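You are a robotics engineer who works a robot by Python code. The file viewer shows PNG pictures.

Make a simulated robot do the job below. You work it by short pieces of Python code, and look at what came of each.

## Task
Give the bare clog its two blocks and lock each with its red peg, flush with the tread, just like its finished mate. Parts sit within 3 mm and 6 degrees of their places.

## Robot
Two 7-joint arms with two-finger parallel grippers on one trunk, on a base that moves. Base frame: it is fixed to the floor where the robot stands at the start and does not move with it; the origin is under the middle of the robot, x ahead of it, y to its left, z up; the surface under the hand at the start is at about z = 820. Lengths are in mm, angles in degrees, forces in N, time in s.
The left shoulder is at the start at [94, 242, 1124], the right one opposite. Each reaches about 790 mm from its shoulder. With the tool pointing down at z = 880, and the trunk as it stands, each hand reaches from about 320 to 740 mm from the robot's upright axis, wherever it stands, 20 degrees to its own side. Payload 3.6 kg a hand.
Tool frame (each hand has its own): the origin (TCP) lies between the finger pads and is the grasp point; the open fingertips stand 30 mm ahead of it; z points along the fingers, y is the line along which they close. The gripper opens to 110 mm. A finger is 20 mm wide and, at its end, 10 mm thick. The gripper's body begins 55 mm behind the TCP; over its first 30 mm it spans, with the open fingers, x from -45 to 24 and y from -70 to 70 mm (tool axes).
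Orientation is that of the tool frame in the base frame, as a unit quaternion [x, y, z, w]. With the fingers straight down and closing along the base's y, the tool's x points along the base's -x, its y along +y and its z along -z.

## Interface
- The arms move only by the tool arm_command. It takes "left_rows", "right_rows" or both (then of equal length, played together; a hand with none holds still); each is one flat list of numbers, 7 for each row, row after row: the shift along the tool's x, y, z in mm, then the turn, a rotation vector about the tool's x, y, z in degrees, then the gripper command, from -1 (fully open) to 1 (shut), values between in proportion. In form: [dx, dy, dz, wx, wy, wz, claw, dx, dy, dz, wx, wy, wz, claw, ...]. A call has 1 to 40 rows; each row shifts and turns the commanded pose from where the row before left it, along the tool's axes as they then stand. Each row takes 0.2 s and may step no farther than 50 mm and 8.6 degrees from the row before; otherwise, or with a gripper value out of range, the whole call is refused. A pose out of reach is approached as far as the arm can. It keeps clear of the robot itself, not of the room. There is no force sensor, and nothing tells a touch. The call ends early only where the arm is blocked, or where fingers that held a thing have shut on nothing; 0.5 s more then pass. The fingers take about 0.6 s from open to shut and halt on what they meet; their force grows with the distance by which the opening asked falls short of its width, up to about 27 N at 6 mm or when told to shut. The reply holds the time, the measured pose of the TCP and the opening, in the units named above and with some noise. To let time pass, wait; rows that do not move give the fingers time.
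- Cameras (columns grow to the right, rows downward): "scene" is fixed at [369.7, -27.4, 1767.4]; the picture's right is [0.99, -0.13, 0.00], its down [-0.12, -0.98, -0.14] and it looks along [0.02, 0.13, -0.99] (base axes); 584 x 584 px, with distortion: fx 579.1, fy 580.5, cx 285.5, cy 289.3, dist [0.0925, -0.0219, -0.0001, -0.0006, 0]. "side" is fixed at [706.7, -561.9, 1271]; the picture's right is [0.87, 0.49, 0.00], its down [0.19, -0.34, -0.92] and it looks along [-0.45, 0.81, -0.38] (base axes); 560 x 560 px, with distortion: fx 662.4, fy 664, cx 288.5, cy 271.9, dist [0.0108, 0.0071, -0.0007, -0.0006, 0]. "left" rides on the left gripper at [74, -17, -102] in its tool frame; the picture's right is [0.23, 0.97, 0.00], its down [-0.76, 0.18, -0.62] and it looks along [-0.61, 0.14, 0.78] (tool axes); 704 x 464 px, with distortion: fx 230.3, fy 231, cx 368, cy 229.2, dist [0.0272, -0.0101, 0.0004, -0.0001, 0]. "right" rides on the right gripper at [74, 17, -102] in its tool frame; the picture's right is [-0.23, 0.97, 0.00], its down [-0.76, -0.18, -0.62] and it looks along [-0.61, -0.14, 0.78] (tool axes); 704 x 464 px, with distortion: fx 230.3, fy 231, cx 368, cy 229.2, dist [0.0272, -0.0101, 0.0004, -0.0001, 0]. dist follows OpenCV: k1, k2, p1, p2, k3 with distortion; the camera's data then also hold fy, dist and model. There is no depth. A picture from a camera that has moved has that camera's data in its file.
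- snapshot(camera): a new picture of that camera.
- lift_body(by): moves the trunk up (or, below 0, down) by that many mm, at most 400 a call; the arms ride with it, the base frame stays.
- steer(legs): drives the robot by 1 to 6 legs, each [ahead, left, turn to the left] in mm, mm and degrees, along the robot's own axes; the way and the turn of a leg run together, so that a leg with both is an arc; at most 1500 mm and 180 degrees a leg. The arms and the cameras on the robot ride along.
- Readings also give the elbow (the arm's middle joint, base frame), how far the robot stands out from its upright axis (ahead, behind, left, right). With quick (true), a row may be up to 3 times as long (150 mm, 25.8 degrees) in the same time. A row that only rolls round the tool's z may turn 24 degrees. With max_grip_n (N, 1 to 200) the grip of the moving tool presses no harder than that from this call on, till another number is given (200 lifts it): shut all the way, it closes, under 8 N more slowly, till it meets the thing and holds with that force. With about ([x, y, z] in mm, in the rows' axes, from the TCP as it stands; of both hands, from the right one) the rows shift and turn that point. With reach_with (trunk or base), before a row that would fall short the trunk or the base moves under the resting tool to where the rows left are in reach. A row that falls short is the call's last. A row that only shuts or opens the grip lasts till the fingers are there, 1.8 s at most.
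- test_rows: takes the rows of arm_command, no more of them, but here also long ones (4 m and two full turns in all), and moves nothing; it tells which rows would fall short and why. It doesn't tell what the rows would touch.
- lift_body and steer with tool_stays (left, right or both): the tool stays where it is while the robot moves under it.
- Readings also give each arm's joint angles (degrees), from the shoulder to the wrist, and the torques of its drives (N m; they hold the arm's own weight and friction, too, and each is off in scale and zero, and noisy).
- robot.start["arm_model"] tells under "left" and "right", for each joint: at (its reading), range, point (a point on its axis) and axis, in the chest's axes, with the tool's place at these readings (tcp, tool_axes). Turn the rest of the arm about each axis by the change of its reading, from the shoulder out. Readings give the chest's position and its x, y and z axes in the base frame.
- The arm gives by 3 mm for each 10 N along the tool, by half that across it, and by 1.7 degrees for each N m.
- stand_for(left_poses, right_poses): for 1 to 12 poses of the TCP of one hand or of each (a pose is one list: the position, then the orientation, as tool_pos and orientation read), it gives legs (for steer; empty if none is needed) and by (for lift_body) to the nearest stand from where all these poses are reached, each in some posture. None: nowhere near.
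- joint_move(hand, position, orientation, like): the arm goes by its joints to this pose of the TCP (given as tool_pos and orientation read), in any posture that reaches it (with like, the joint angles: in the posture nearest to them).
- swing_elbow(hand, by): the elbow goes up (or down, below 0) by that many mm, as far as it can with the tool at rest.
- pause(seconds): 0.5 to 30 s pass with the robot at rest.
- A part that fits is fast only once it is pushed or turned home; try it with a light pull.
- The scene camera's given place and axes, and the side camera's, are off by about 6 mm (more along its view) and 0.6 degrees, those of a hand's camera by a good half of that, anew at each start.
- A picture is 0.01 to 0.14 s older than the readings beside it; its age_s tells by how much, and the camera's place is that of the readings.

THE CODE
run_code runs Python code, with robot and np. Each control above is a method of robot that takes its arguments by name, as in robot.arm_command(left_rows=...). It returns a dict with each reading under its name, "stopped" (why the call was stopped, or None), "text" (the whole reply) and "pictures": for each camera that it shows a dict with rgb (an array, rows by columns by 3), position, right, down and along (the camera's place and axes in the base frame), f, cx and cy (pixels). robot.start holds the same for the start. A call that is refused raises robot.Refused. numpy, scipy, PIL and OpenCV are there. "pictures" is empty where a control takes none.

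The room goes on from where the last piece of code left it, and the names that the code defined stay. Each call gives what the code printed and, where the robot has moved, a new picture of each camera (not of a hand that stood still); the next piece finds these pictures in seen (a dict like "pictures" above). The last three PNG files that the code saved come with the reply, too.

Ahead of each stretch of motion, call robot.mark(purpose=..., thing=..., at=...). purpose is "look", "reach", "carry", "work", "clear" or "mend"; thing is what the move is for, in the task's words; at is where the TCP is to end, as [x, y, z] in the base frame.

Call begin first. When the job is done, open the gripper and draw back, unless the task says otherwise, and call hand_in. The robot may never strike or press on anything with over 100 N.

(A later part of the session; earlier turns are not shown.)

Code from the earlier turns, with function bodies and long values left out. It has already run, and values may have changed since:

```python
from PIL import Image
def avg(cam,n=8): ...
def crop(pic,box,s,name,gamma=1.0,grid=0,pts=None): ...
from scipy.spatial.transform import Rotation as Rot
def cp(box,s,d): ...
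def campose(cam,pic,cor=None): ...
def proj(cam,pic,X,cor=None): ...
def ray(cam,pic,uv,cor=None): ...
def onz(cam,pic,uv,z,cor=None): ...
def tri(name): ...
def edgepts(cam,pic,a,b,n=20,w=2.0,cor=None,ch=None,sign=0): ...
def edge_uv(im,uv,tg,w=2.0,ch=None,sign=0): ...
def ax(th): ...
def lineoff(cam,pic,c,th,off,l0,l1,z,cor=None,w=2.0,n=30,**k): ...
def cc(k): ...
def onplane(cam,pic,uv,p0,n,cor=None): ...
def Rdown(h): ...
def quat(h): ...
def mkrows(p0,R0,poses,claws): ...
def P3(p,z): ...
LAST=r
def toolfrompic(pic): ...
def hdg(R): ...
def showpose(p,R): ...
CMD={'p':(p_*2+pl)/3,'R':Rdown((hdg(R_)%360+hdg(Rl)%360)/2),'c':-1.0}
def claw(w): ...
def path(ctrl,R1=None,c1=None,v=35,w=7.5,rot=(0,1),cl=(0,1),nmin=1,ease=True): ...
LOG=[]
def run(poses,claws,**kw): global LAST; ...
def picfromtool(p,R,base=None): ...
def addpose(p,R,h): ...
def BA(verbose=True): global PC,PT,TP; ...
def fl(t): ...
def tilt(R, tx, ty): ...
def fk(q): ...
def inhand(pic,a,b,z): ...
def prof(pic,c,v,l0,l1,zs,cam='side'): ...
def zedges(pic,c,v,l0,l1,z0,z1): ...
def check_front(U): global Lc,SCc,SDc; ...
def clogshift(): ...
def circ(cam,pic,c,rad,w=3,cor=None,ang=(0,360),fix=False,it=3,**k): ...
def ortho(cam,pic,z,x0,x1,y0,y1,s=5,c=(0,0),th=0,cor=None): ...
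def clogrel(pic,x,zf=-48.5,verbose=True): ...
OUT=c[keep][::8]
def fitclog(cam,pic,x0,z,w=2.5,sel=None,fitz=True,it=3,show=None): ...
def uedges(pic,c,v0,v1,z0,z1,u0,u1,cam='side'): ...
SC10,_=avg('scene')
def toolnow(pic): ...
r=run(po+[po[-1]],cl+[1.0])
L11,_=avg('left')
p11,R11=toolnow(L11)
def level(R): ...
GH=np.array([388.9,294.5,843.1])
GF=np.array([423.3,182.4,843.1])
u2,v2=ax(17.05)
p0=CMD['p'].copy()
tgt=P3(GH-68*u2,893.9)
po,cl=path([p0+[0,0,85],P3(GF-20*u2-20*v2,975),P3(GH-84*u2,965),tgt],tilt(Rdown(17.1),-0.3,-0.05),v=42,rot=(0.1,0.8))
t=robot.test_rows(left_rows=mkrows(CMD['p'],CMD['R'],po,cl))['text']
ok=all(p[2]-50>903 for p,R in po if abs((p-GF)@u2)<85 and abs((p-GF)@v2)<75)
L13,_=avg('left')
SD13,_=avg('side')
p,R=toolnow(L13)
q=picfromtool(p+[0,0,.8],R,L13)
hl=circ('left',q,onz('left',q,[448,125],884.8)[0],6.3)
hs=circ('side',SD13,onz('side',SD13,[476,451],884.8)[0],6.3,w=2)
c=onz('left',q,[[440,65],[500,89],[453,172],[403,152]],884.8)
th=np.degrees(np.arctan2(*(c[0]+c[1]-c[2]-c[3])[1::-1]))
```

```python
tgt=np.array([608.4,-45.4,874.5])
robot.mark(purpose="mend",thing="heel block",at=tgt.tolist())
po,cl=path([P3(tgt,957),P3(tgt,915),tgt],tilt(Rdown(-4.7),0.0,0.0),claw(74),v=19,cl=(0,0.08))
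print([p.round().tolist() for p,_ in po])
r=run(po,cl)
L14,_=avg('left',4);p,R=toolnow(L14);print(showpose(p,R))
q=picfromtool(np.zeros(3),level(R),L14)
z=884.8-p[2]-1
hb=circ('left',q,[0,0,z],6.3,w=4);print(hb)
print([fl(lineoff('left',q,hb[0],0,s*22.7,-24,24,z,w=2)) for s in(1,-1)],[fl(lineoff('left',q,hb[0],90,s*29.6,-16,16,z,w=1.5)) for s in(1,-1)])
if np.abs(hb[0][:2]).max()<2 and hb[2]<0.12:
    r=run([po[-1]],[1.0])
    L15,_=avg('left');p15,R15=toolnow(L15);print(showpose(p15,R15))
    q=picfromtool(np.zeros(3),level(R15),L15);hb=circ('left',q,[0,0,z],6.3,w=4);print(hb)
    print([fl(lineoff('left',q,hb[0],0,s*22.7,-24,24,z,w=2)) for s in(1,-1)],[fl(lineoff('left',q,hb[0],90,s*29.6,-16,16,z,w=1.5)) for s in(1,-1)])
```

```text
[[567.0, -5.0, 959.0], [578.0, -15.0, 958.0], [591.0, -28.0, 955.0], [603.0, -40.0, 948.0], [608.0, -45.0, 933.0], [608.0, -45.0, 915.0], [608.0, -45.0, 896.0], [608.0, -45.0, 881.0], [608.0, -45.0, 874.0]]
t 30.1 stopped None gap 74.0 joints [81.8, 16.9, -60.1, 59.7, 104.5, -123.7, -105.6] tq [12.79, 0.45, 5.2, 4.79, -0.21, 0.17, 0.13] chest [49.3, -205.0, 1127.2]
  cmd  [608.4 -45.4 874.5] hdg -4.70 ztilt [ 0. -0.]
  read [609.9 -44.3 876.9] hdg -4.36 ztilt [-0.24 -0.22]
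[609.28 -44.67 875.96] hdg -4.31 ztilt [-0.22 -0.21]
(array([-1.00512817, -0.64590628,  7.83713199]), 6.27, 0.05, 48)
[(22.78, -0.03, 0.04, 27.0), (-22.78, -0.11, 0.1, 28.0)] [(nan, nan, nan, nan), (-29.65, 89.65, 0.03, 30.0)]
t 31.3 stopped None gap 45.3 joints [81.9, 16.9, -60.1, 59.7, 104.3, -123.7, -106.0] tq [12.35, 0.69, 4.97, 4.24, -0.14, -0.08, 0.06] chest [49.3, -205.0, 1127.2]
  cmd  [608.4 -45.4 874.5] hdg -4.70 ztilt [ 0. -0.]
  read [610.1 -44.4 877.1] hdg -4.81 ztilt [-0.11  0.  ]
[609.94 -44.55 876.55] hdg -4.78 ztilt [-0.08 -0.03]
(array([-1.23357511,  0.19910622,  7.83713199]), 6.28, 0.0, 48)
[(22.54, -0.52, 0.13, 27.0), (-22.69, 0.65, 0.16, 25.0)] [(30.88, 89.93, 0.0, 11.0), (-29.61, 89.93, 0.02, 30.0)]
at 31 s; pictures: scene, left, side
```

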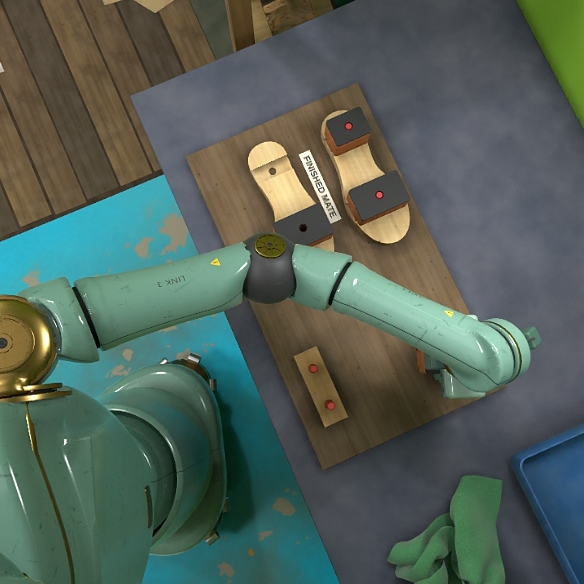

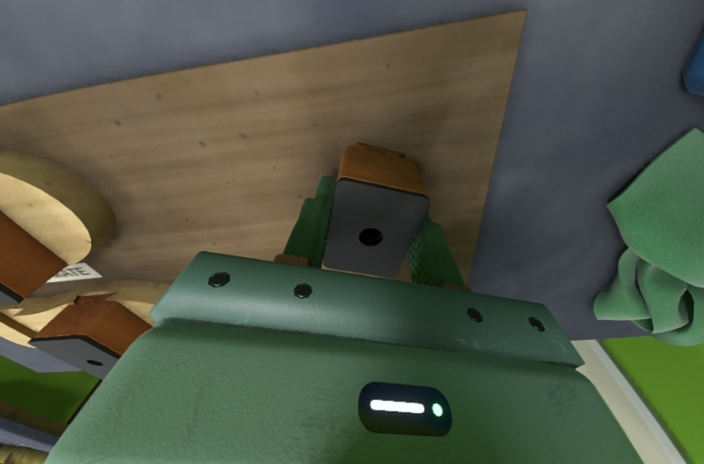

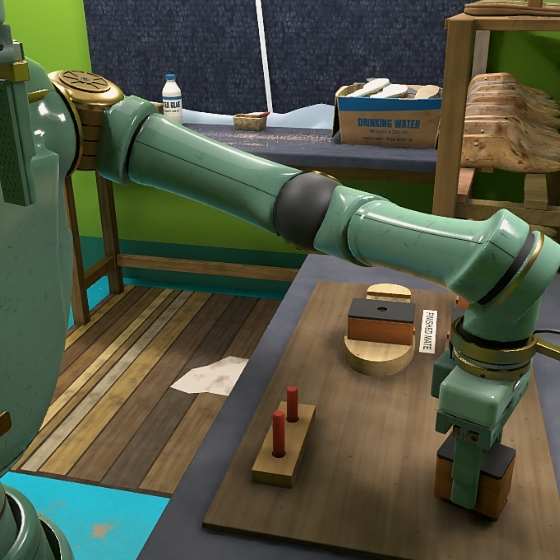

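```python
p0=CMD['p'].copy();tgt=P3(GH-69*u2,889.9)
po,cl=path([p0+[0,0,85],P3(GF-20*u2-20*v2,970),P3(GH-85*u2,960),tgt],tilt(Rdown(17.1),-0.1,0.0),v=28,rot=(0.1,0.8))
ok=all(p[2]-46>903 for p,R in po if abs((p-GF)@u2)<85 and abs((p-GF)@v2)<75);print(len(po),ok)
assert ok
robot.mark(purpose="carry",thing="heel block",at=tgt.tolist())
r=run(po,cl)
L12,_=avg('left');SD12,_=avg('side');SC12,_=avg('scene');print(showpose(*toolnow(L12)))
crop(L12,(260,0,540,290),4,'a.png',0.8,10)
crop(SD12,(290,220,520,340),6,'b.png',0.7,10)
```

```text
23 True
t 36.4 stopped None gap 45.3 joints [71.2, 100.1, -71.8, 120.1, 116.0, -92.0, -114.1] tq [3.81, 6.28, 7.1, 0.01, -0.1, -0.04, 0.1] chest [49.2, -204.7, 1127.2]
  cmd  [322.93 274.27 889.9 ] hdg 17.10 ztilt [-0.1  0. ]
  read [323.1 273.6 888.7] hdg 17.14 ztilt [-0.21 -0.15]
[323.21 273.34 889.28] hdg 17.19 ztilt [-0.19 -0.16]
at 36 s; pictures: scene, left, side, a.png, b.png
```

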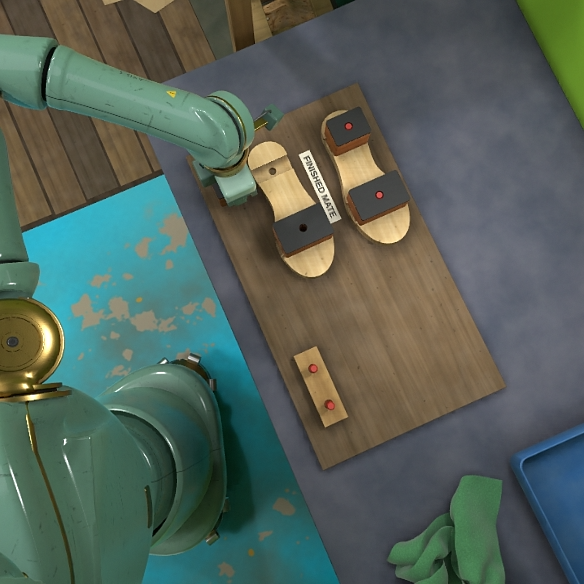

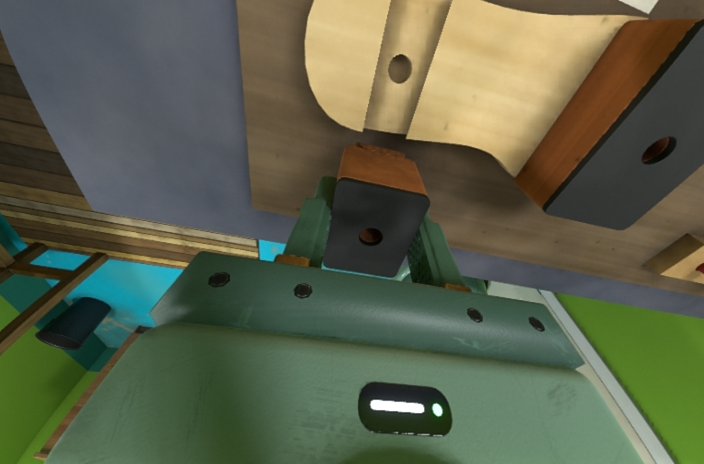

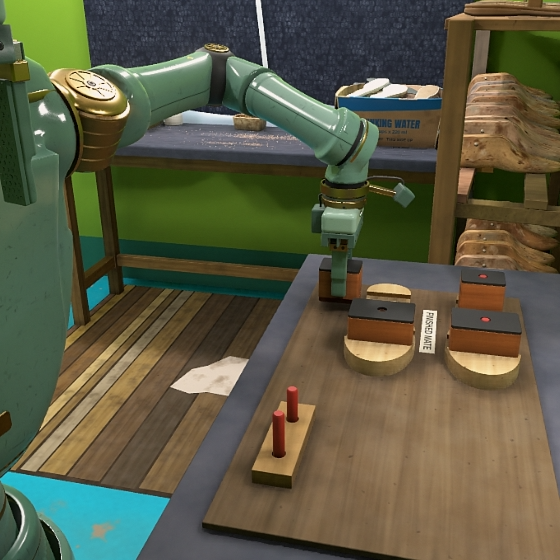

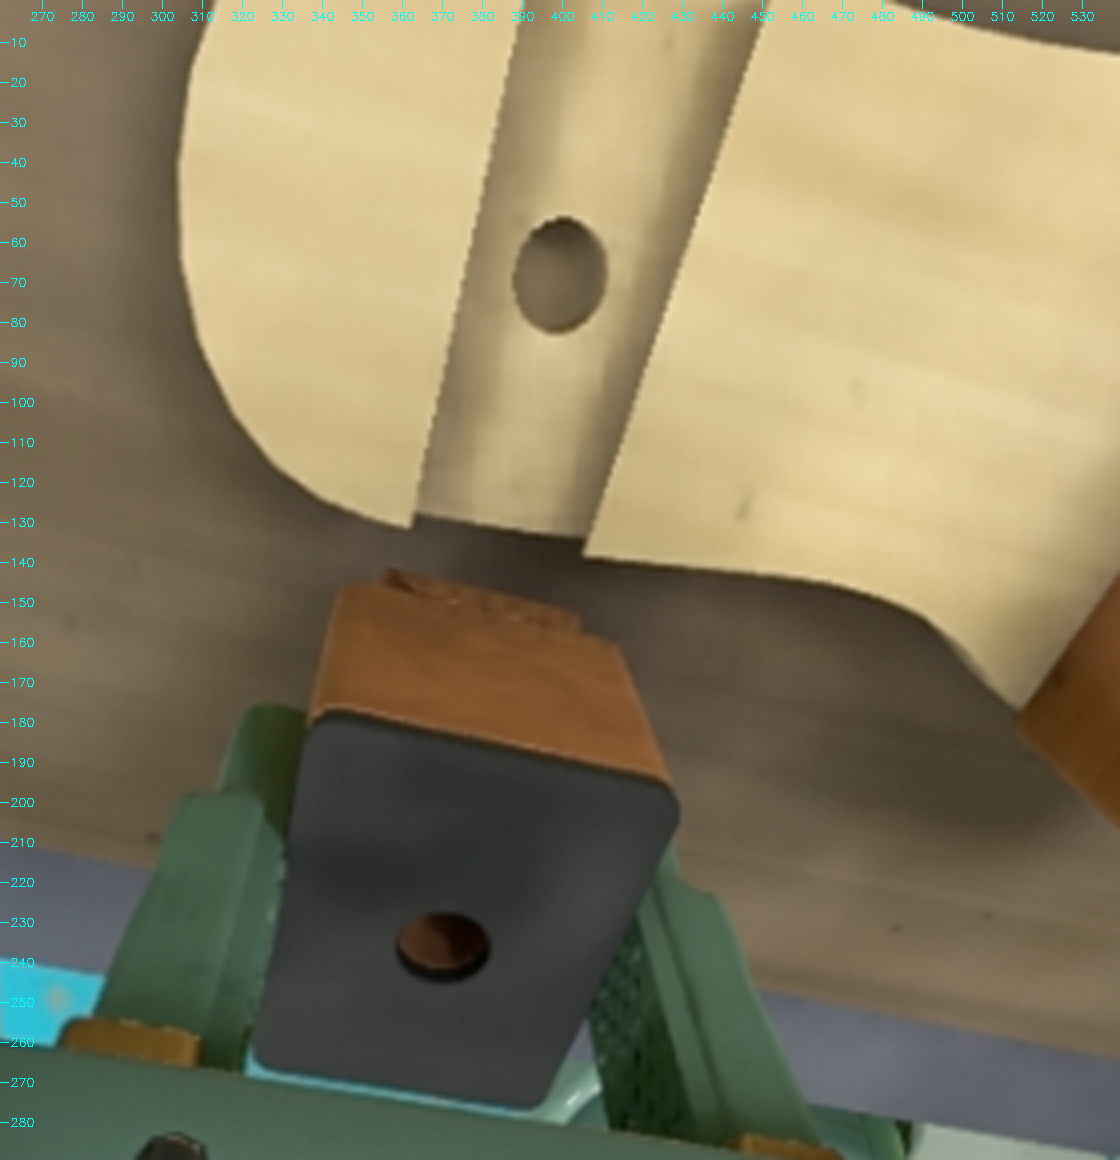

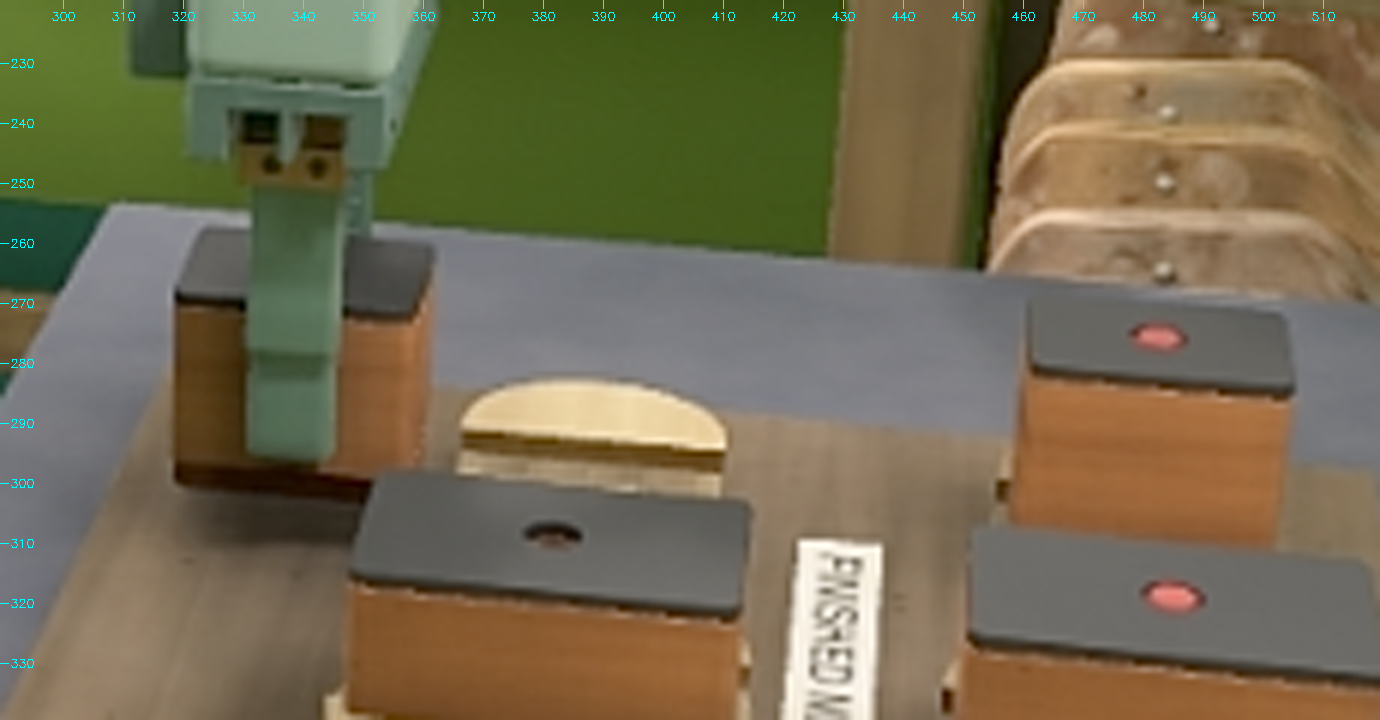

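```python
def check_heel(U,new=True):
    global Lc,SDc,SCc,qc
    if new:Lc,_=avg('left',5);SDc,_=avg('side',6);SCc,_=avg('scene',4)
    p,R=toolnow(Lc);print('tool',showpose(p,R),'u,v',((p-GH)@u2).round(2),((p-GH)@v2).round(2))
    q=qc=picfromtool(np.zeros(3),level(R),Lc)
    hb=circ('left',q,[-1.4,0.15,7.6],6.3);print('block hole',hb)
    x0=-U-1.4
    sc=fitclog('scene',SCc,CL[:3],852.1,sel=OUT[:,1]<-40,fitz=False,w=3);print('scene toe',sc)
    sel=(OUT[:,1]>35)&((OUT[:,0]>0)|(OUT[:,0]+x0>32)|(np.abs(OUT[:,1]-117)>45))
    f=fitclog('left',q,[x0,-117.2,0],-38,sel=sel,w=4,it=4);x=f[0];g=x[:2]+117.2*ax(x[2])[1][:2];print('clog',f,'GH from outline',g.round(2))
    if x0>38:print('GH',circ('left',q,[g[0],g[1],x[3]-9],6.2))
    if x0>14:print('groove',[fl(lineoff('left',q,[30,0],0,k*12.8,max(3,g[0]-58),min(g[0]-4,62),x[3],w=3)) for k in(1,-1)])
    fb=circ('left',q,[x[0],x[1],x[3]+35.6],6.3,w=5);print('front block hole',fb)
    c=GH+((p-GH)@u2-1.4)*u2
    print('near',zedges(SDc,c,-22.7,15,24,890,902),zedges(SDc,c,-22.7,-24,-13,890,902),'far',zedges(SDc,c,22.7,17,25,894,902),zedges(SDc,c,22.7,-25,-22,894,902))
CL=np.array([423.3,182.4,17.05])
Lc,SDc,SCc=L12,SD12,SC12
check_heel(-70.4,False)
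print('mate',zedges(SDc,PT['MH'],-22.7,-24,24,890,902),zedges(SDc,PT['MH'],22.7,-24,24,894,902))
d=cp((260,0),4,dict(tl=(386,567),tr=(581,614)));print('tenon',onz('left',qc,[d['tl'],d['tr']],-47).round(2))
print([fl(lineoff('left',qc,[-1.4,0.15],0,s*22.7,-24,24,7.6,w=2)) for s in(1,-1)],[fl(lineoff('left',qc,[-1.4,0.15],90,s*29.6,-16,16,7.6,w=1.5)) for s in(1,-1)])
```

```text
tool [323.21 273.34 889.28] hdg 17.19 ztilt [-0.19 -0.16] u,v -69.01 -0.97
block hole (array([-1.35425829,  0.19365556,  7.6       ]), 6.32, 0.06, 48)
scene toe (array([422.87955687, 181.91948432,  17.54022484, 852.1000795 ]), 0.0, 60)
clog (array([  69.12934947, -116.2523052 ,   -0.12534851,  -38.24035839]), 0.17, 109) GH from outline [69.39  0.95]
GH (array([ 69.66571501,   1.24157838, -47.24035839]), 6.2, 0.05, 48)
groove [(14.31, -0.38, 0.06, 30.0), (-11.45, -0.29, 0.05, 30.0)]
front block hole (array([  69.57510298, -115.67706973,   -2.64035839]), 6.28, 0.06, 48)
near [(893.95, 1.8), (897.1, 0.9)] [(894.45, 1.1), (897.55, 1.7)] far [(897.8, 1.3), (901.1, 1.5)] [(897.3, 2.5), (901.0, 1.8)]
mate [(894.35, 2.6), (897.4, 1.5)] [(898.0, 0.8), (900.75, 0.7)]
tenon [[ 28.01  16.15 -47.  ]
 [ 28.03 -16.26 -47.  ]]
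[(22.65, -0.31, 0.24, 28.0), (-22.65, -0.19, 0.18, 25.0)] [(29.29, 89.84, 0.05, 30.0), (-29.92, 90.26, 0.07, 29.0)]
at 36 s; pictures: none, as the robot has not moved
```

```python
tgt=CMD['p']+6.5*u2+1.35*v2+[0,0,0.1]
robot.mark(purpose="carry",thing="heel block",at=tgt.tolist())
r=run(*path([tgt],tilt(Rdown(16.9),-0.05,0.05),v=3.5))
check_heel(-64.5)
```

```text
t 37.4 stopped None gap 45.3 joints [71.2, 99.0, -71.2, 118.7, 116.1, -93.1, -114.4] tq [4.01, 6.41, 6.78, 0.17, -0.03, -0.03, 0.06] chest [49.2, -204.7, 1127.2]
  cmd  [328.75 277.47 890.  ] hdg 16.90 ztilt [-0.05  0.05]
  read [329.9 276.9 889.6] hdg 16.80 ztilt [-0.16  0.32]
tool [329.88 276.85 889.96] hdg 16.79 ztilt [-0.21  0.29] u,v -61.6 0.44
block hole (array([-1.35787635,  0.15468708,  7.6       ]), 6.33, 0.06, 48)
scene toe (array([422.91076477, 181.93771932,  17.48681469, 852.10007279]), 0.0, 60)
clog (array([  62.9482351 , -117.26081826,    0.3415942 ,  -38.77924291]), 0.19, 116) GH from outline [62.25 -0.06]
GH (array([ 62.54967739,   0.23765897, -47.77924291]), 6.18, 0.05, 48)
groove [(12.99, 0.16, 0.07, 29.0), (-12.62, 0.02, 0.07, 30.0)]
front block hole (array([  63.32832115, -116.63462881,   -3.17924291]), 6.24, 0.05, 48)
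near [(895.25, 1.7), (898.2, 0.9)] [(895.25, 1.1), (898.45, 1.9)] far [(898.6, 1.3), (901.3, 1.6)] [(899.25, 2.0), (901.1, 2.2)]
at 37 s; pictures: scene, left, side
```

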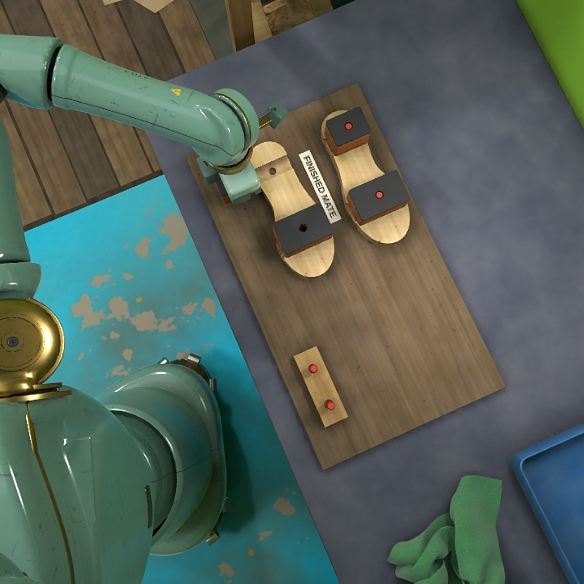

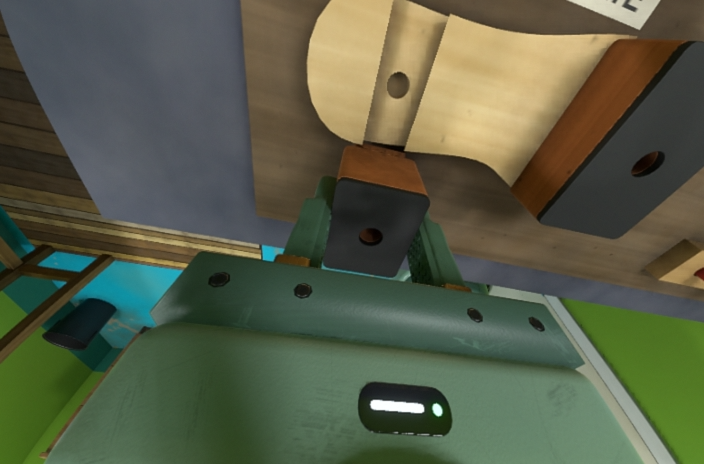

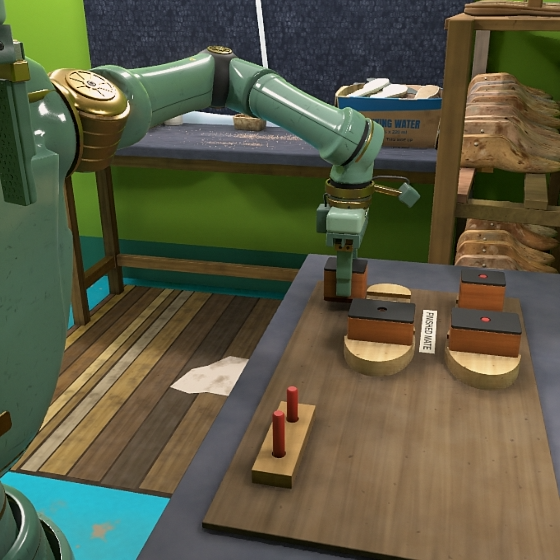

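```python
p0=CMD['p'].copy();tgt=p0+28*u2+[0,0,-1.2]
robot.mark(purpose="work",thing="heel block",at=tgt.tolist())
r=run(*path([p0+2*u2+[0,0,-0.2],p0+10*u2+[0,0,-0.7],tgt],v=5))
check_heel(-36)
```

```text
t 39.1 stopped None gap 45.3 joints [71.2, 94.4, -69.4, 112.4, 117.2, -96.1, -115.2] tq [5.19, 6.67, 7.17, 0.1, -0.15, 0.05, 0.01] chest [49.3, -204.7, 1127.2]
  cmd  [355.52 285.68 888.8 ] hdg 16.90 ztilt [-0.05  0.05]
  read [356.2 286.2 890.2] hdg 16.80 ztilt [-0.28  0.31]
tool [356.18 286.29 889.66] hdg 16.78 ztilt [-0.23  0.24] u,v -33.69 1.75
block hole (array([-1.35395587,  0.15956474,  7.6       ]), 6.33, 0.06, 48)
scene toe (array([422.85035834, 183.34195424,  16.45063547, 852.1001047 ]), 0.1, 60)
clog (array([  35.49265957, -117.41546145,   -1.01011955,  -38.06274981]), 0.21, 99) GH from outline [37.56 -0.23]
groove [(13.02, -1.28, 0.05, 28.0), (-12.69, -1.22, 0.06, 30.0)]
front block hole (array([  36.0356181 , -116.80847982,   -2.46274981]), 6.19, 0.09, 48)
near [(895.3, 2.3), (898.0, 0.8)] [(894.75, 1.2), (898.25, 2.1)] far [(899.05, 1.4), (901.0, 1.6)] [(898.5, 2.0), (901.3, 2.1)]
at 39 s; pictures: scene, left, side
```

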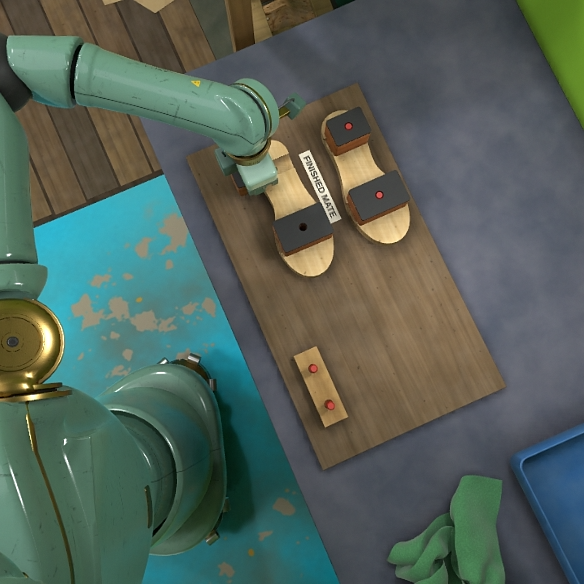

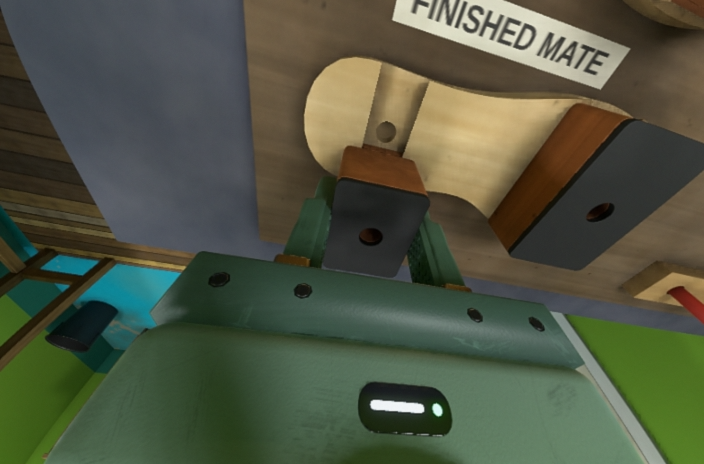

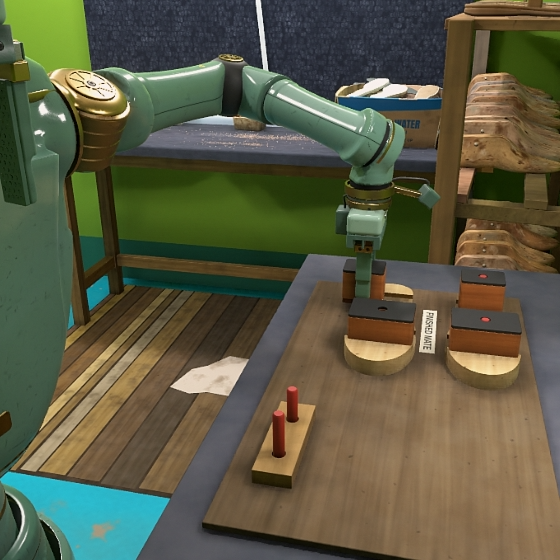

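```python
u3,v3=ax(15.4)
p0=CMD['p'].copy();tgt=p0+32*u3+[0,0,-0.1]
robot.mark(purpose="work",thing="heel block",at=tgt.tolist())
r=run(*path([tgt],tilt(Rdown(15.75),0.0,-0.1),v=5,rot=(0,0.2)))
CL=np.array([423,183.3,16]);check_heel(-8)
```

```text
t 41.0 stopped None gap 45.3 joints [71.8, 89.1, -67.7, 104.9, 118.3, -99.2, -117.6] tq [5.54, 5.74, 7.15, 1.29, -0.15, 0.26, 0.1] chest [49.0, -205.0, 1127.3]
  cmd  [386.37 294.17 888.7 ] hdg 15.75 ztilt [ 0.  -0.1]
  read [386.3 295.  888.1] hdg 15.87 ztilt [ 0.05 -0.34]
tool [386.33 295.55 888.66] hdg 15.83 ztilt [ 0.   -0.32] u,v -2.15 1.75
block hole (array([-1.37217938,  0.21920248,  7.6       ]), 6.34, 0.06, 48)
scene toe (array([422.8636243 , 183.27497757,  16.45951627, 852.10009441]), 0.1, 60)
clog (array([   5.75809248, -117.39878457,   -0.09795956,  -38.77735505]), 0.19, 91) GH from outline [ 5.96 -0.2 ]
front block hole (array([   6.06009765, -117.81737851,   -3.17735505]), 6.14, 0.07, 48)
near [(894.95, 2.8), (898.0, 0.8)] [(895.5, 1.1), (898.4, 2.1)] far [(898.45, 1.8), (901.2, 1.7)] [(898.85, 1.0), (901.1, 2.8)]
at 41 s; pictures: scene, left, side
```

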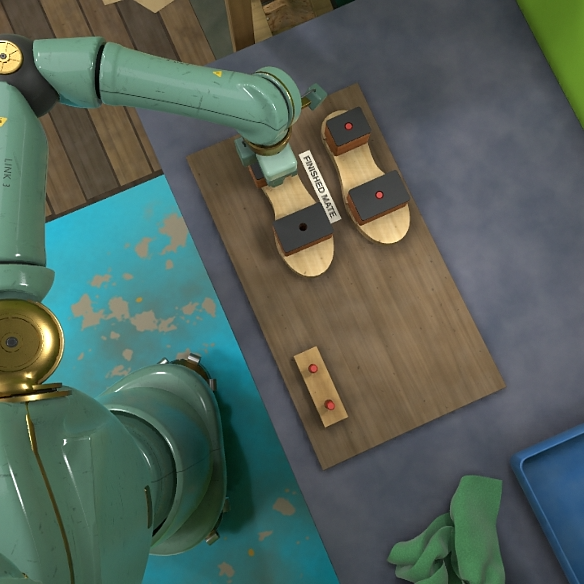

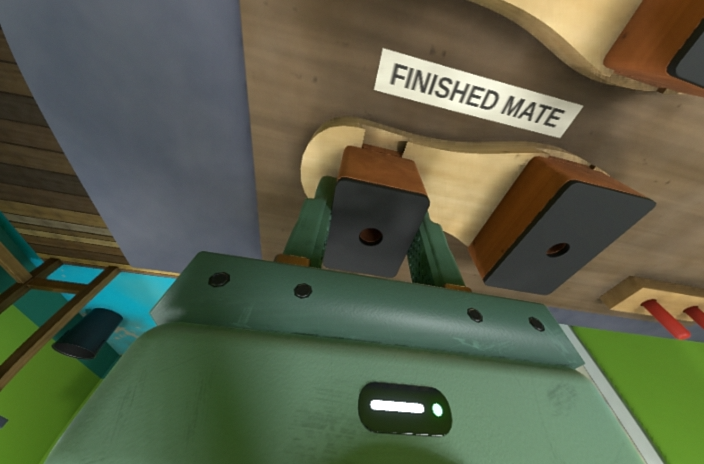

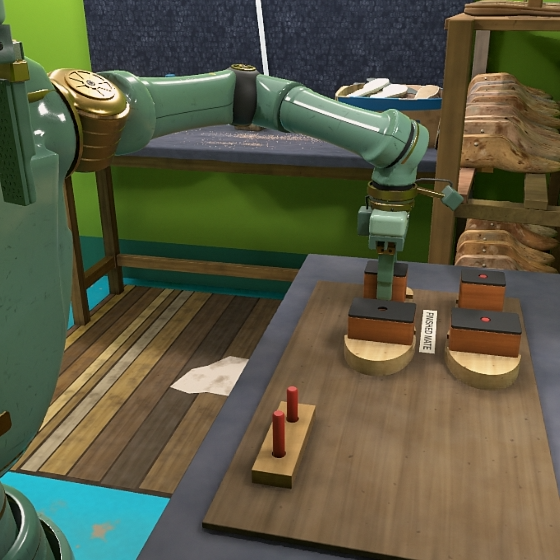

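```python
u3,v3=ax(15.7)
p0=CMD['p'].copy();tgt=p0+7.6*u3+[0,0,-0.3]
robot.mark(purpose="work",thing="heel block",at=tgt.tolist())
r=run(*path([tgt],v=2.5))
check_heel(0)
Image.fromarray(ortho('left',qc,-38.3,-60,70,-200,60,5)).save('a.png')
print(uedges(SDc,GH+3*u2,-15,15,897.8,897.8,-34,-26),uedges(SDc,GH+3*u2,-15,15,897.8,897.8,26,34),'mate',uedges(SDc,PT['MH'],-15,15,897.8,897.8,-34,-26),uedges(SDc,PT['MH'],-15,15,897.8,897.8,26,34))
```

```text
t 42.1 stopped None gap 45.3 joints [72.1, 87.5, -67.3, 103.0, 118.4, -100.5, -117.6] tq [5.69, 6.16, 6.86, 0.81, -0.08, 0.16, 0.06] chest [49.0, -205.0, 1127.3]
  cmd  [393.69 296.23 888.4 ] hdg 15.75 ztilt [ 0.  -0.1]
  read [395.2 296.5 889.2] hdg 15.87 ztilt [-0.08 -0.24]
tool [394.71 296.81 889.23] hdg 15.79 ztilt [-0.09 -0.21] u,v 6.23 0.51
block hole (array([-1.36546889,  0.19390494,  7.6       ]), 6.34, 0.06, 48)
scene toe (array([423.25776215, 182.70045138,  16.41409566, 852.10011712]), 0.1, 60)
clog (array([  -2.69977304, -117.12168619,   -0.16687838,  -39.71435315]), 0.15, 86) GH from outline [-2.36  0.08]
front block hole (array([  -2.83668497, -118.9881075 ,   -4.11435315]), 6.21, 0.08, 48)
near [(894.35, 2.1), (897.5, 0.9)] [(894.95, 1.2), (898.05, 1.9)] far [(897.75, 1.4), (901.05, 1.9)] [(898.45, 1.2), (900.9, 1.6)]
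[(-29.3, 1.1)] [(30.7, 1.4)] mate [(-30.3, 1.2), (-28.7, 0.5)] [(30.25, 0.9)]
at 42 s; pictures: scene, left, side, a.png
```

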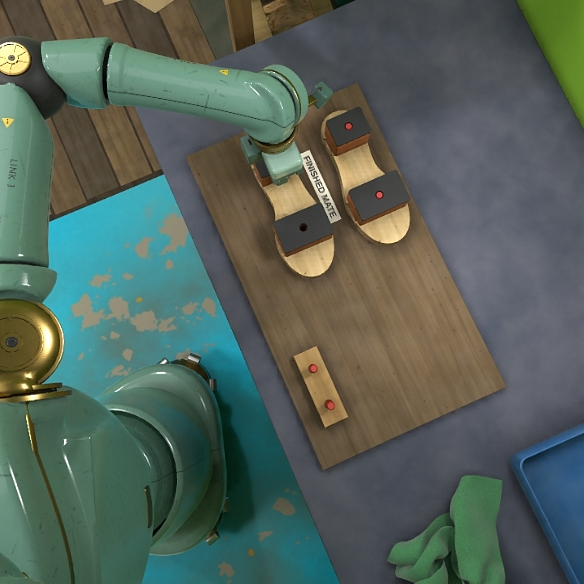

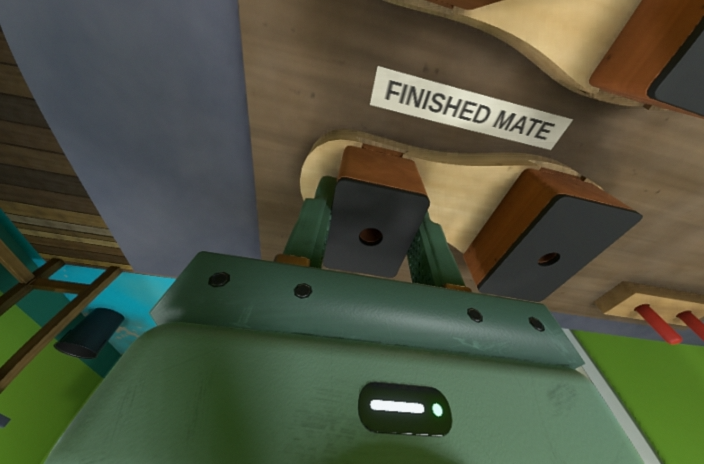

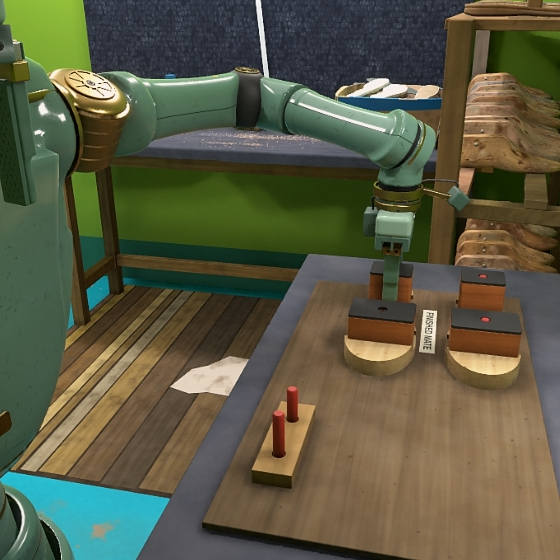

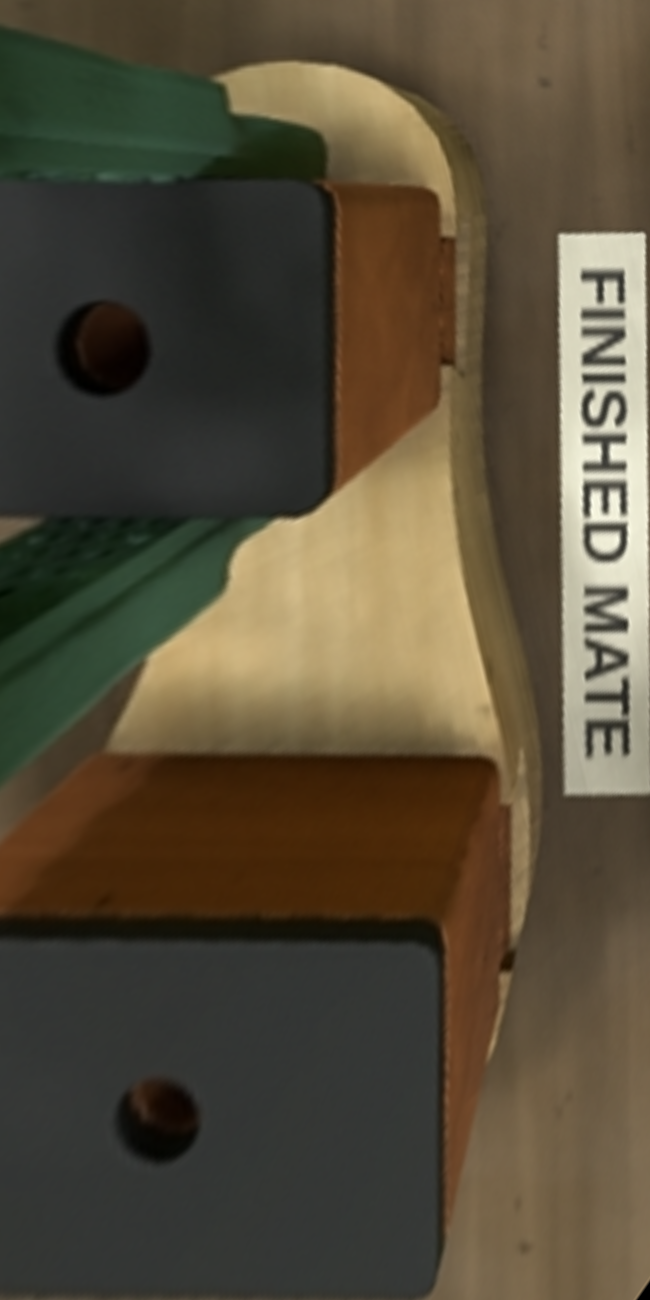

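```python
L16,SD16,SC16,q16=Lc,SDc,SCc,qc
sel=((OUT[:,1]>35)&(OUT[:,0]>0))|(OUT[:,1]>160)|((OUT[:,1]>28)&(OUT[:,1]<44))
for fz in(False,True):
    f=fitclog('left',qc,[-2,-117.2,-0.1],-38.2,sel=sel,w=2,it=3,fitz=fz);x=f[0];print(f,x[:2]+117.2*ax(x[2])[1][:2])
print(circ('left',qc,[-2,-117.2,-2.5],6.3))
print('front block edges',[fl(lineoff('left',qc,[-2,-117.3],0,s*26.7,-30,34,-2.5,w=2)) for s in(1,-1)])
for pic in(SC10,SC12,SCc):print(circ('scene',pic,[423.6,183,887.7],6.2,w=2),[fl(lineoff('scene',pic,[423.6,183],16.3,s*26.7,-34,34,887.7,w=1.5)) for s in(1,)])
crop(SDc,(335,250,530,370),7,'a.png',0.7,10)
```

```text
(array([  -1.99886   , -117.37729502,   -0.11514443,  -38.20100678]), 0.11, 91) [-1.76332924 -0.17753169]
(array([  -2.34791902, -117.23755687,   -0.13516147,  -38.95772446]), 0.1, 91) [-2.071443   -0.03788298]
(array([  -1.6299502 , -116.86588358,   -2.5       ]), 6.11, 0.07, 48)
front block edges [(27.28, -0.45, 0.04, 28.0), (-26.26, -0.54, 0.05, 27.0)]
(array([423.52665043, 182.8295085 , 887.7       ]), 6.1, 0.14, 48) [(26.47, 16.93, 0.08, 29.0)]
(array([423.58825928, 182.85189872, 887.7       ]), 6.13, 0.15, 48) [(26.47, 16.93, 0.08, 29.0)]
(array([423.99056863, 183.66461015, 887.7       ]), 6.23, 0.13, 48) [(27.2, 15.53, 0.07, 29.0)]
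at 42 s; pictures: a.png
```

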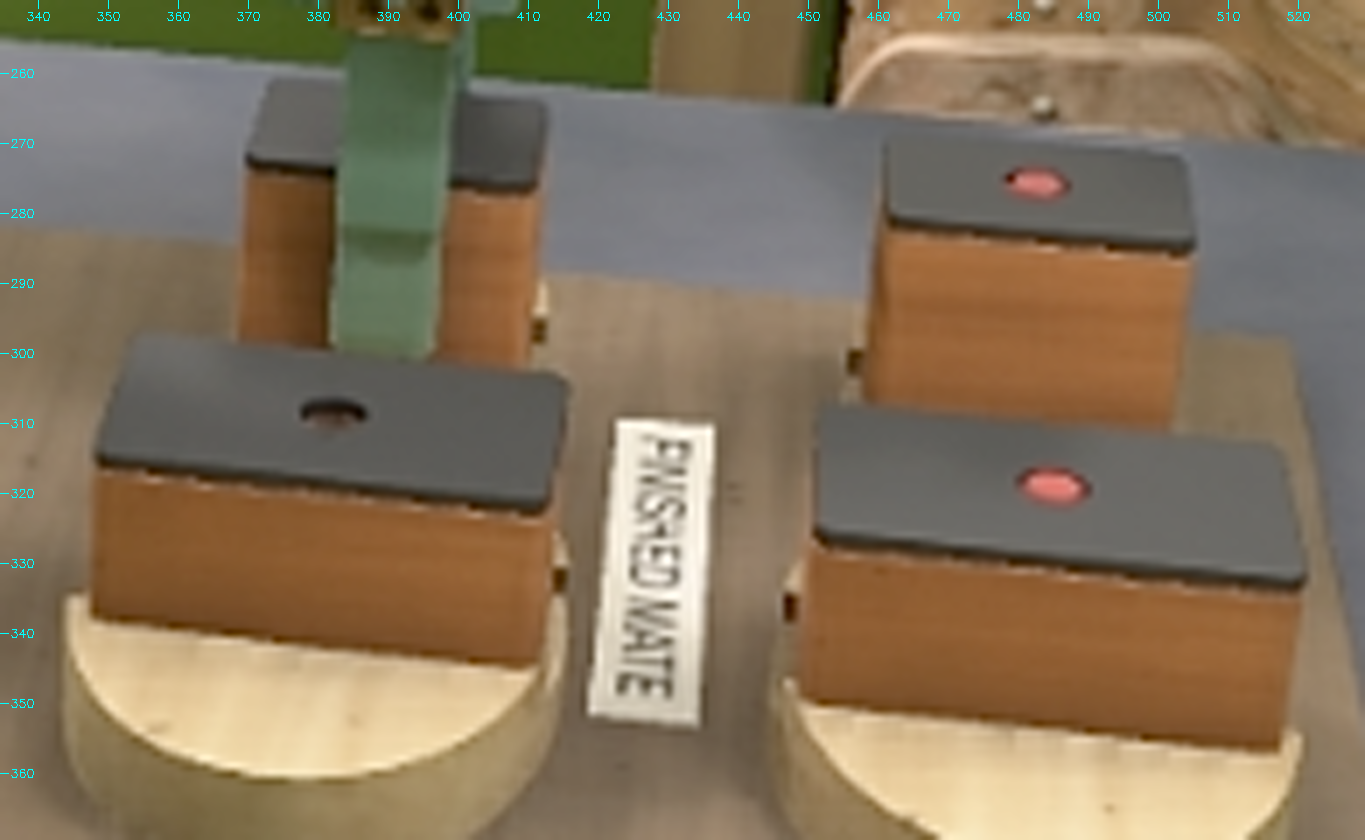

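```python
p0=CMD['p'].copy()
robot.mark(purpose="clear",thing="heel block",at=p0.tolist())
r=run([(p0,CMD['R'])],[claw(64)])
tgt=P3(PT['P1'],924)
robot.mark(purpose="reach",thing="short red peg",at=tgt.tolist())
po,cl=path([p0+[0,0,30],p0+[0,0,75],tgt+[0,0,35],tgt],tilt(Rdown(16),0,0),claw(36),v=38,rot=(0.2,0.9),cl=(0.25,0.7))
for p,R in po:print(p.round(1))
r=run(po,cl)
L17,_=avg('left');SD17,_=avg('side');SC17,_=avg('scene');p,R=toolnow(L17);print(showpose(p,R))
q=picfromtool(p+[0,0,.8],R,L17)
ring=lambda c,r:np.array(c)+r*np.array([ax(a)[0] for a in range(0,360,15)])
crop(L17,(320,140,480,240),8,'a.png',0.7,10,proj('left',q,np.r_[ring(PT['P1'],4.3),ring(PT['P2'],4.3),ring(P3(PT['P1'],846.2),6.3)]))
```

```text
t 42.9 stopped None gap 64.4 joints [72.1, 87.4, -67.3, 102.9, 118.4, -100.5, -117.6] tq [5.66, 6.68, 7.21, 0.68, -0.08, 0.16, 0.08] chest [49.3, -204.8, 1127.2]
  cmd  [393.69 296.23 888.4 ] hdg 15.75 ztilt [ 0.  -0.1]
  read [395.9 296.  888.5] hdg 15.87 ztilt [-0.1  -0.13]
[393.7 296.2 899.8]
[393.7 296.2 922.7]
[394.3 284.7 951.1]
[396.1 247.9 958. ]
[398.  210.6 960.5]
[399.8 173.1 961.3]
[401.7 135.6 961.3]
[403.6  98.2 960.4]
[405.5  60.8 958.2]
[407.3  23.6 953.8]
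[409.   -9.9 945.8]
[410.  -29.5 934.3]
[410.2 -33.6 924. ]
t 46.1 stopped None gap 36.5 joints [88.4, 44.4, -76.3, 120.6, 125.8, -121.8, -47.1] tq [8.57, 1.3, 7.08, 1.65, -0.16, 0.06, 0.03] chest [49.3, -204.9, 1127.3]
  cmd  [410.18 -33.64 924.  ] hdg 16.00 ztilt [ 0. -0.]
  read [411.2 -35.3 922.1] hdg 15.98 ztilt [ 0.02 -0.11]
[410.65 -34.81 922.92] hdg 16.00 ztilt [ 0.   -0.12]
at 46 s; pictures: scene, left, side, a.png
```

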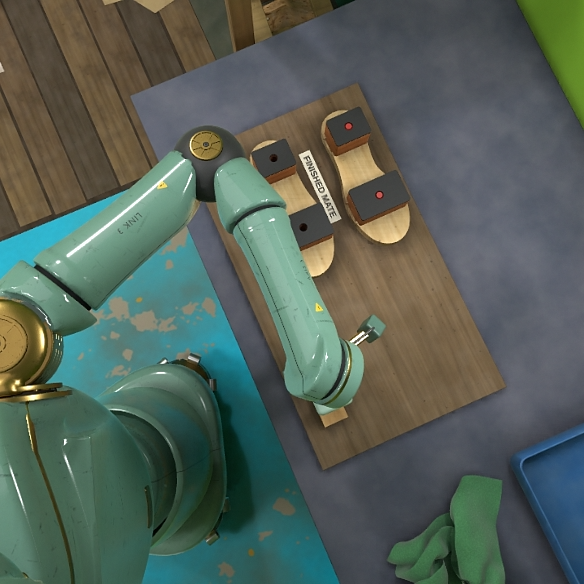

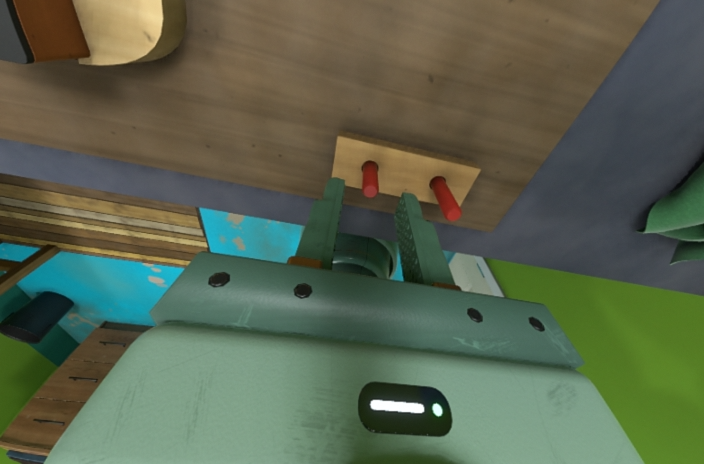

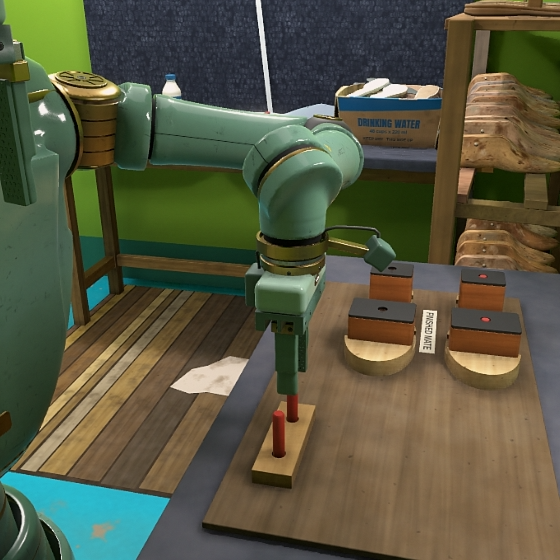

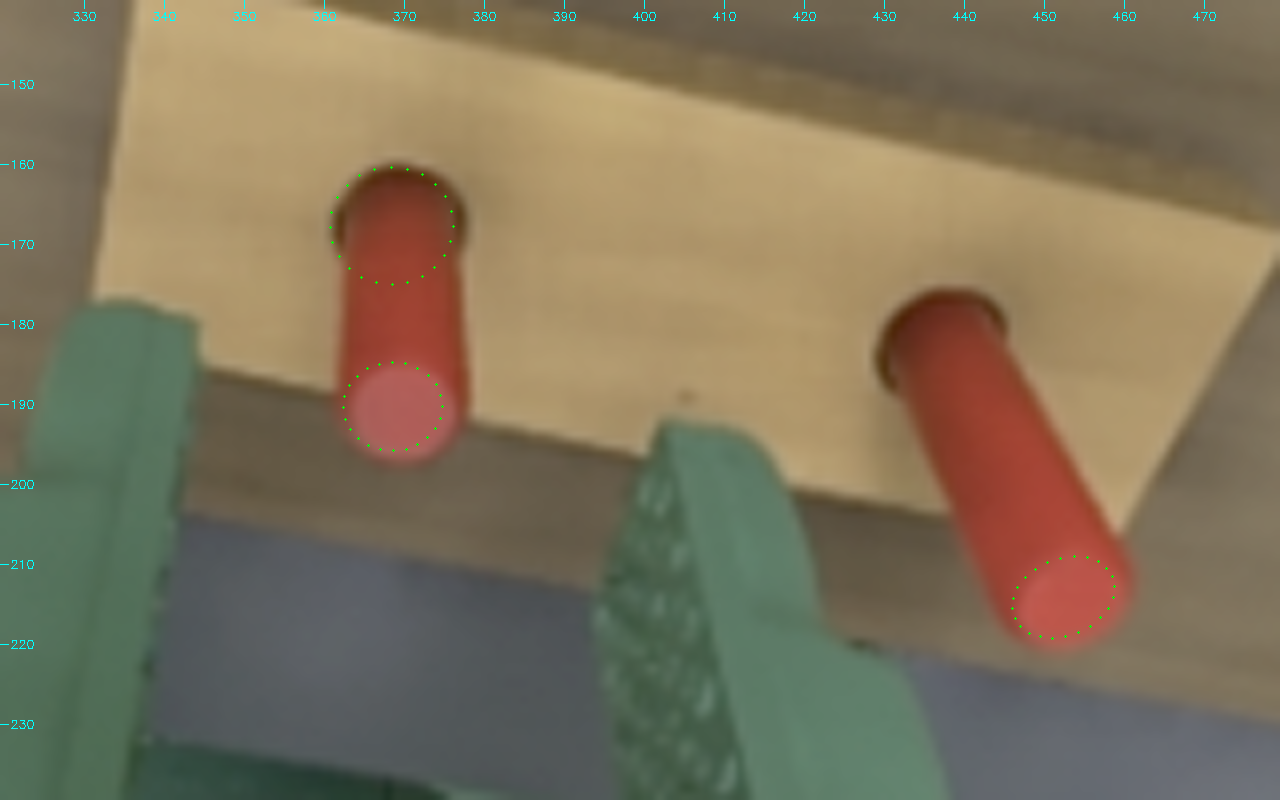

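```python
hs=circ('scene',SC17,[392.5,296,897.8],6.2,w=2);hf=circ('scene',SC17,[424,183.6,887.7],6.2,w=2)
print(hs,hf,circ('side',SD17,[424,183.6,887.7],6.2,w=1.5))
tgt=np.array([410.0,-33.3,896.3])
robot.mark(purpose="reach",thing="short red peg",at=tgt.tolist())
po,cl=path([tgt],None,claw(28),v=13)
r=run(po+[po[-1]],cl+[1.0])
L18,_=avg('left');SD18,_=avg('side');p18,R18=toolnow(L18);print(showpose(p18,R18))
q=picfromtool(p18+[0,0,.8],R18,L18)
crop(L18,(320,150,440,250),10,'a.png',0.7,10,proj('left',q,np.r_[ring(PT['P1'],4.3),ring(P3(PT['P1'],846.2),6.3)]))
crop(SD18,(250,370,330,470),10,'b.png',0.7,10)
```

```text
(array([392.16713864, 296.58700919, 897.8       ]), 6.3, 0.13, 48) (array([423.93712057, 183.62907159, 887.7       ]), 6.2, 0.15, 48) (array([423.70992218, 183.49253842, 887.7       ]), 5.98, 0.15, 48)
t 47.6 stopped None gap 10.4 joints [83.9, 44.7, -76.1, 120.4, 120.4, -119.7, -49.5] tq [8.62, 2.63, 6.29, 2.26, -0.08, -0.25, 0.03] chest [49.3, -205.1, 1127.3]
  cmd  [410.  -33.3 896.3] hdg 16.00 ztilt [ 0. -0.]
  read [410.7 -33.6 896.2] hdg 15.98 ztilt [ 0.05 -0.34]
[410.23 -33.5  896.81] hdg 15.99 ztilt [ 0.   -0.29]
at 48 s; pictures: scene, left, side, a.png, b.png
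```

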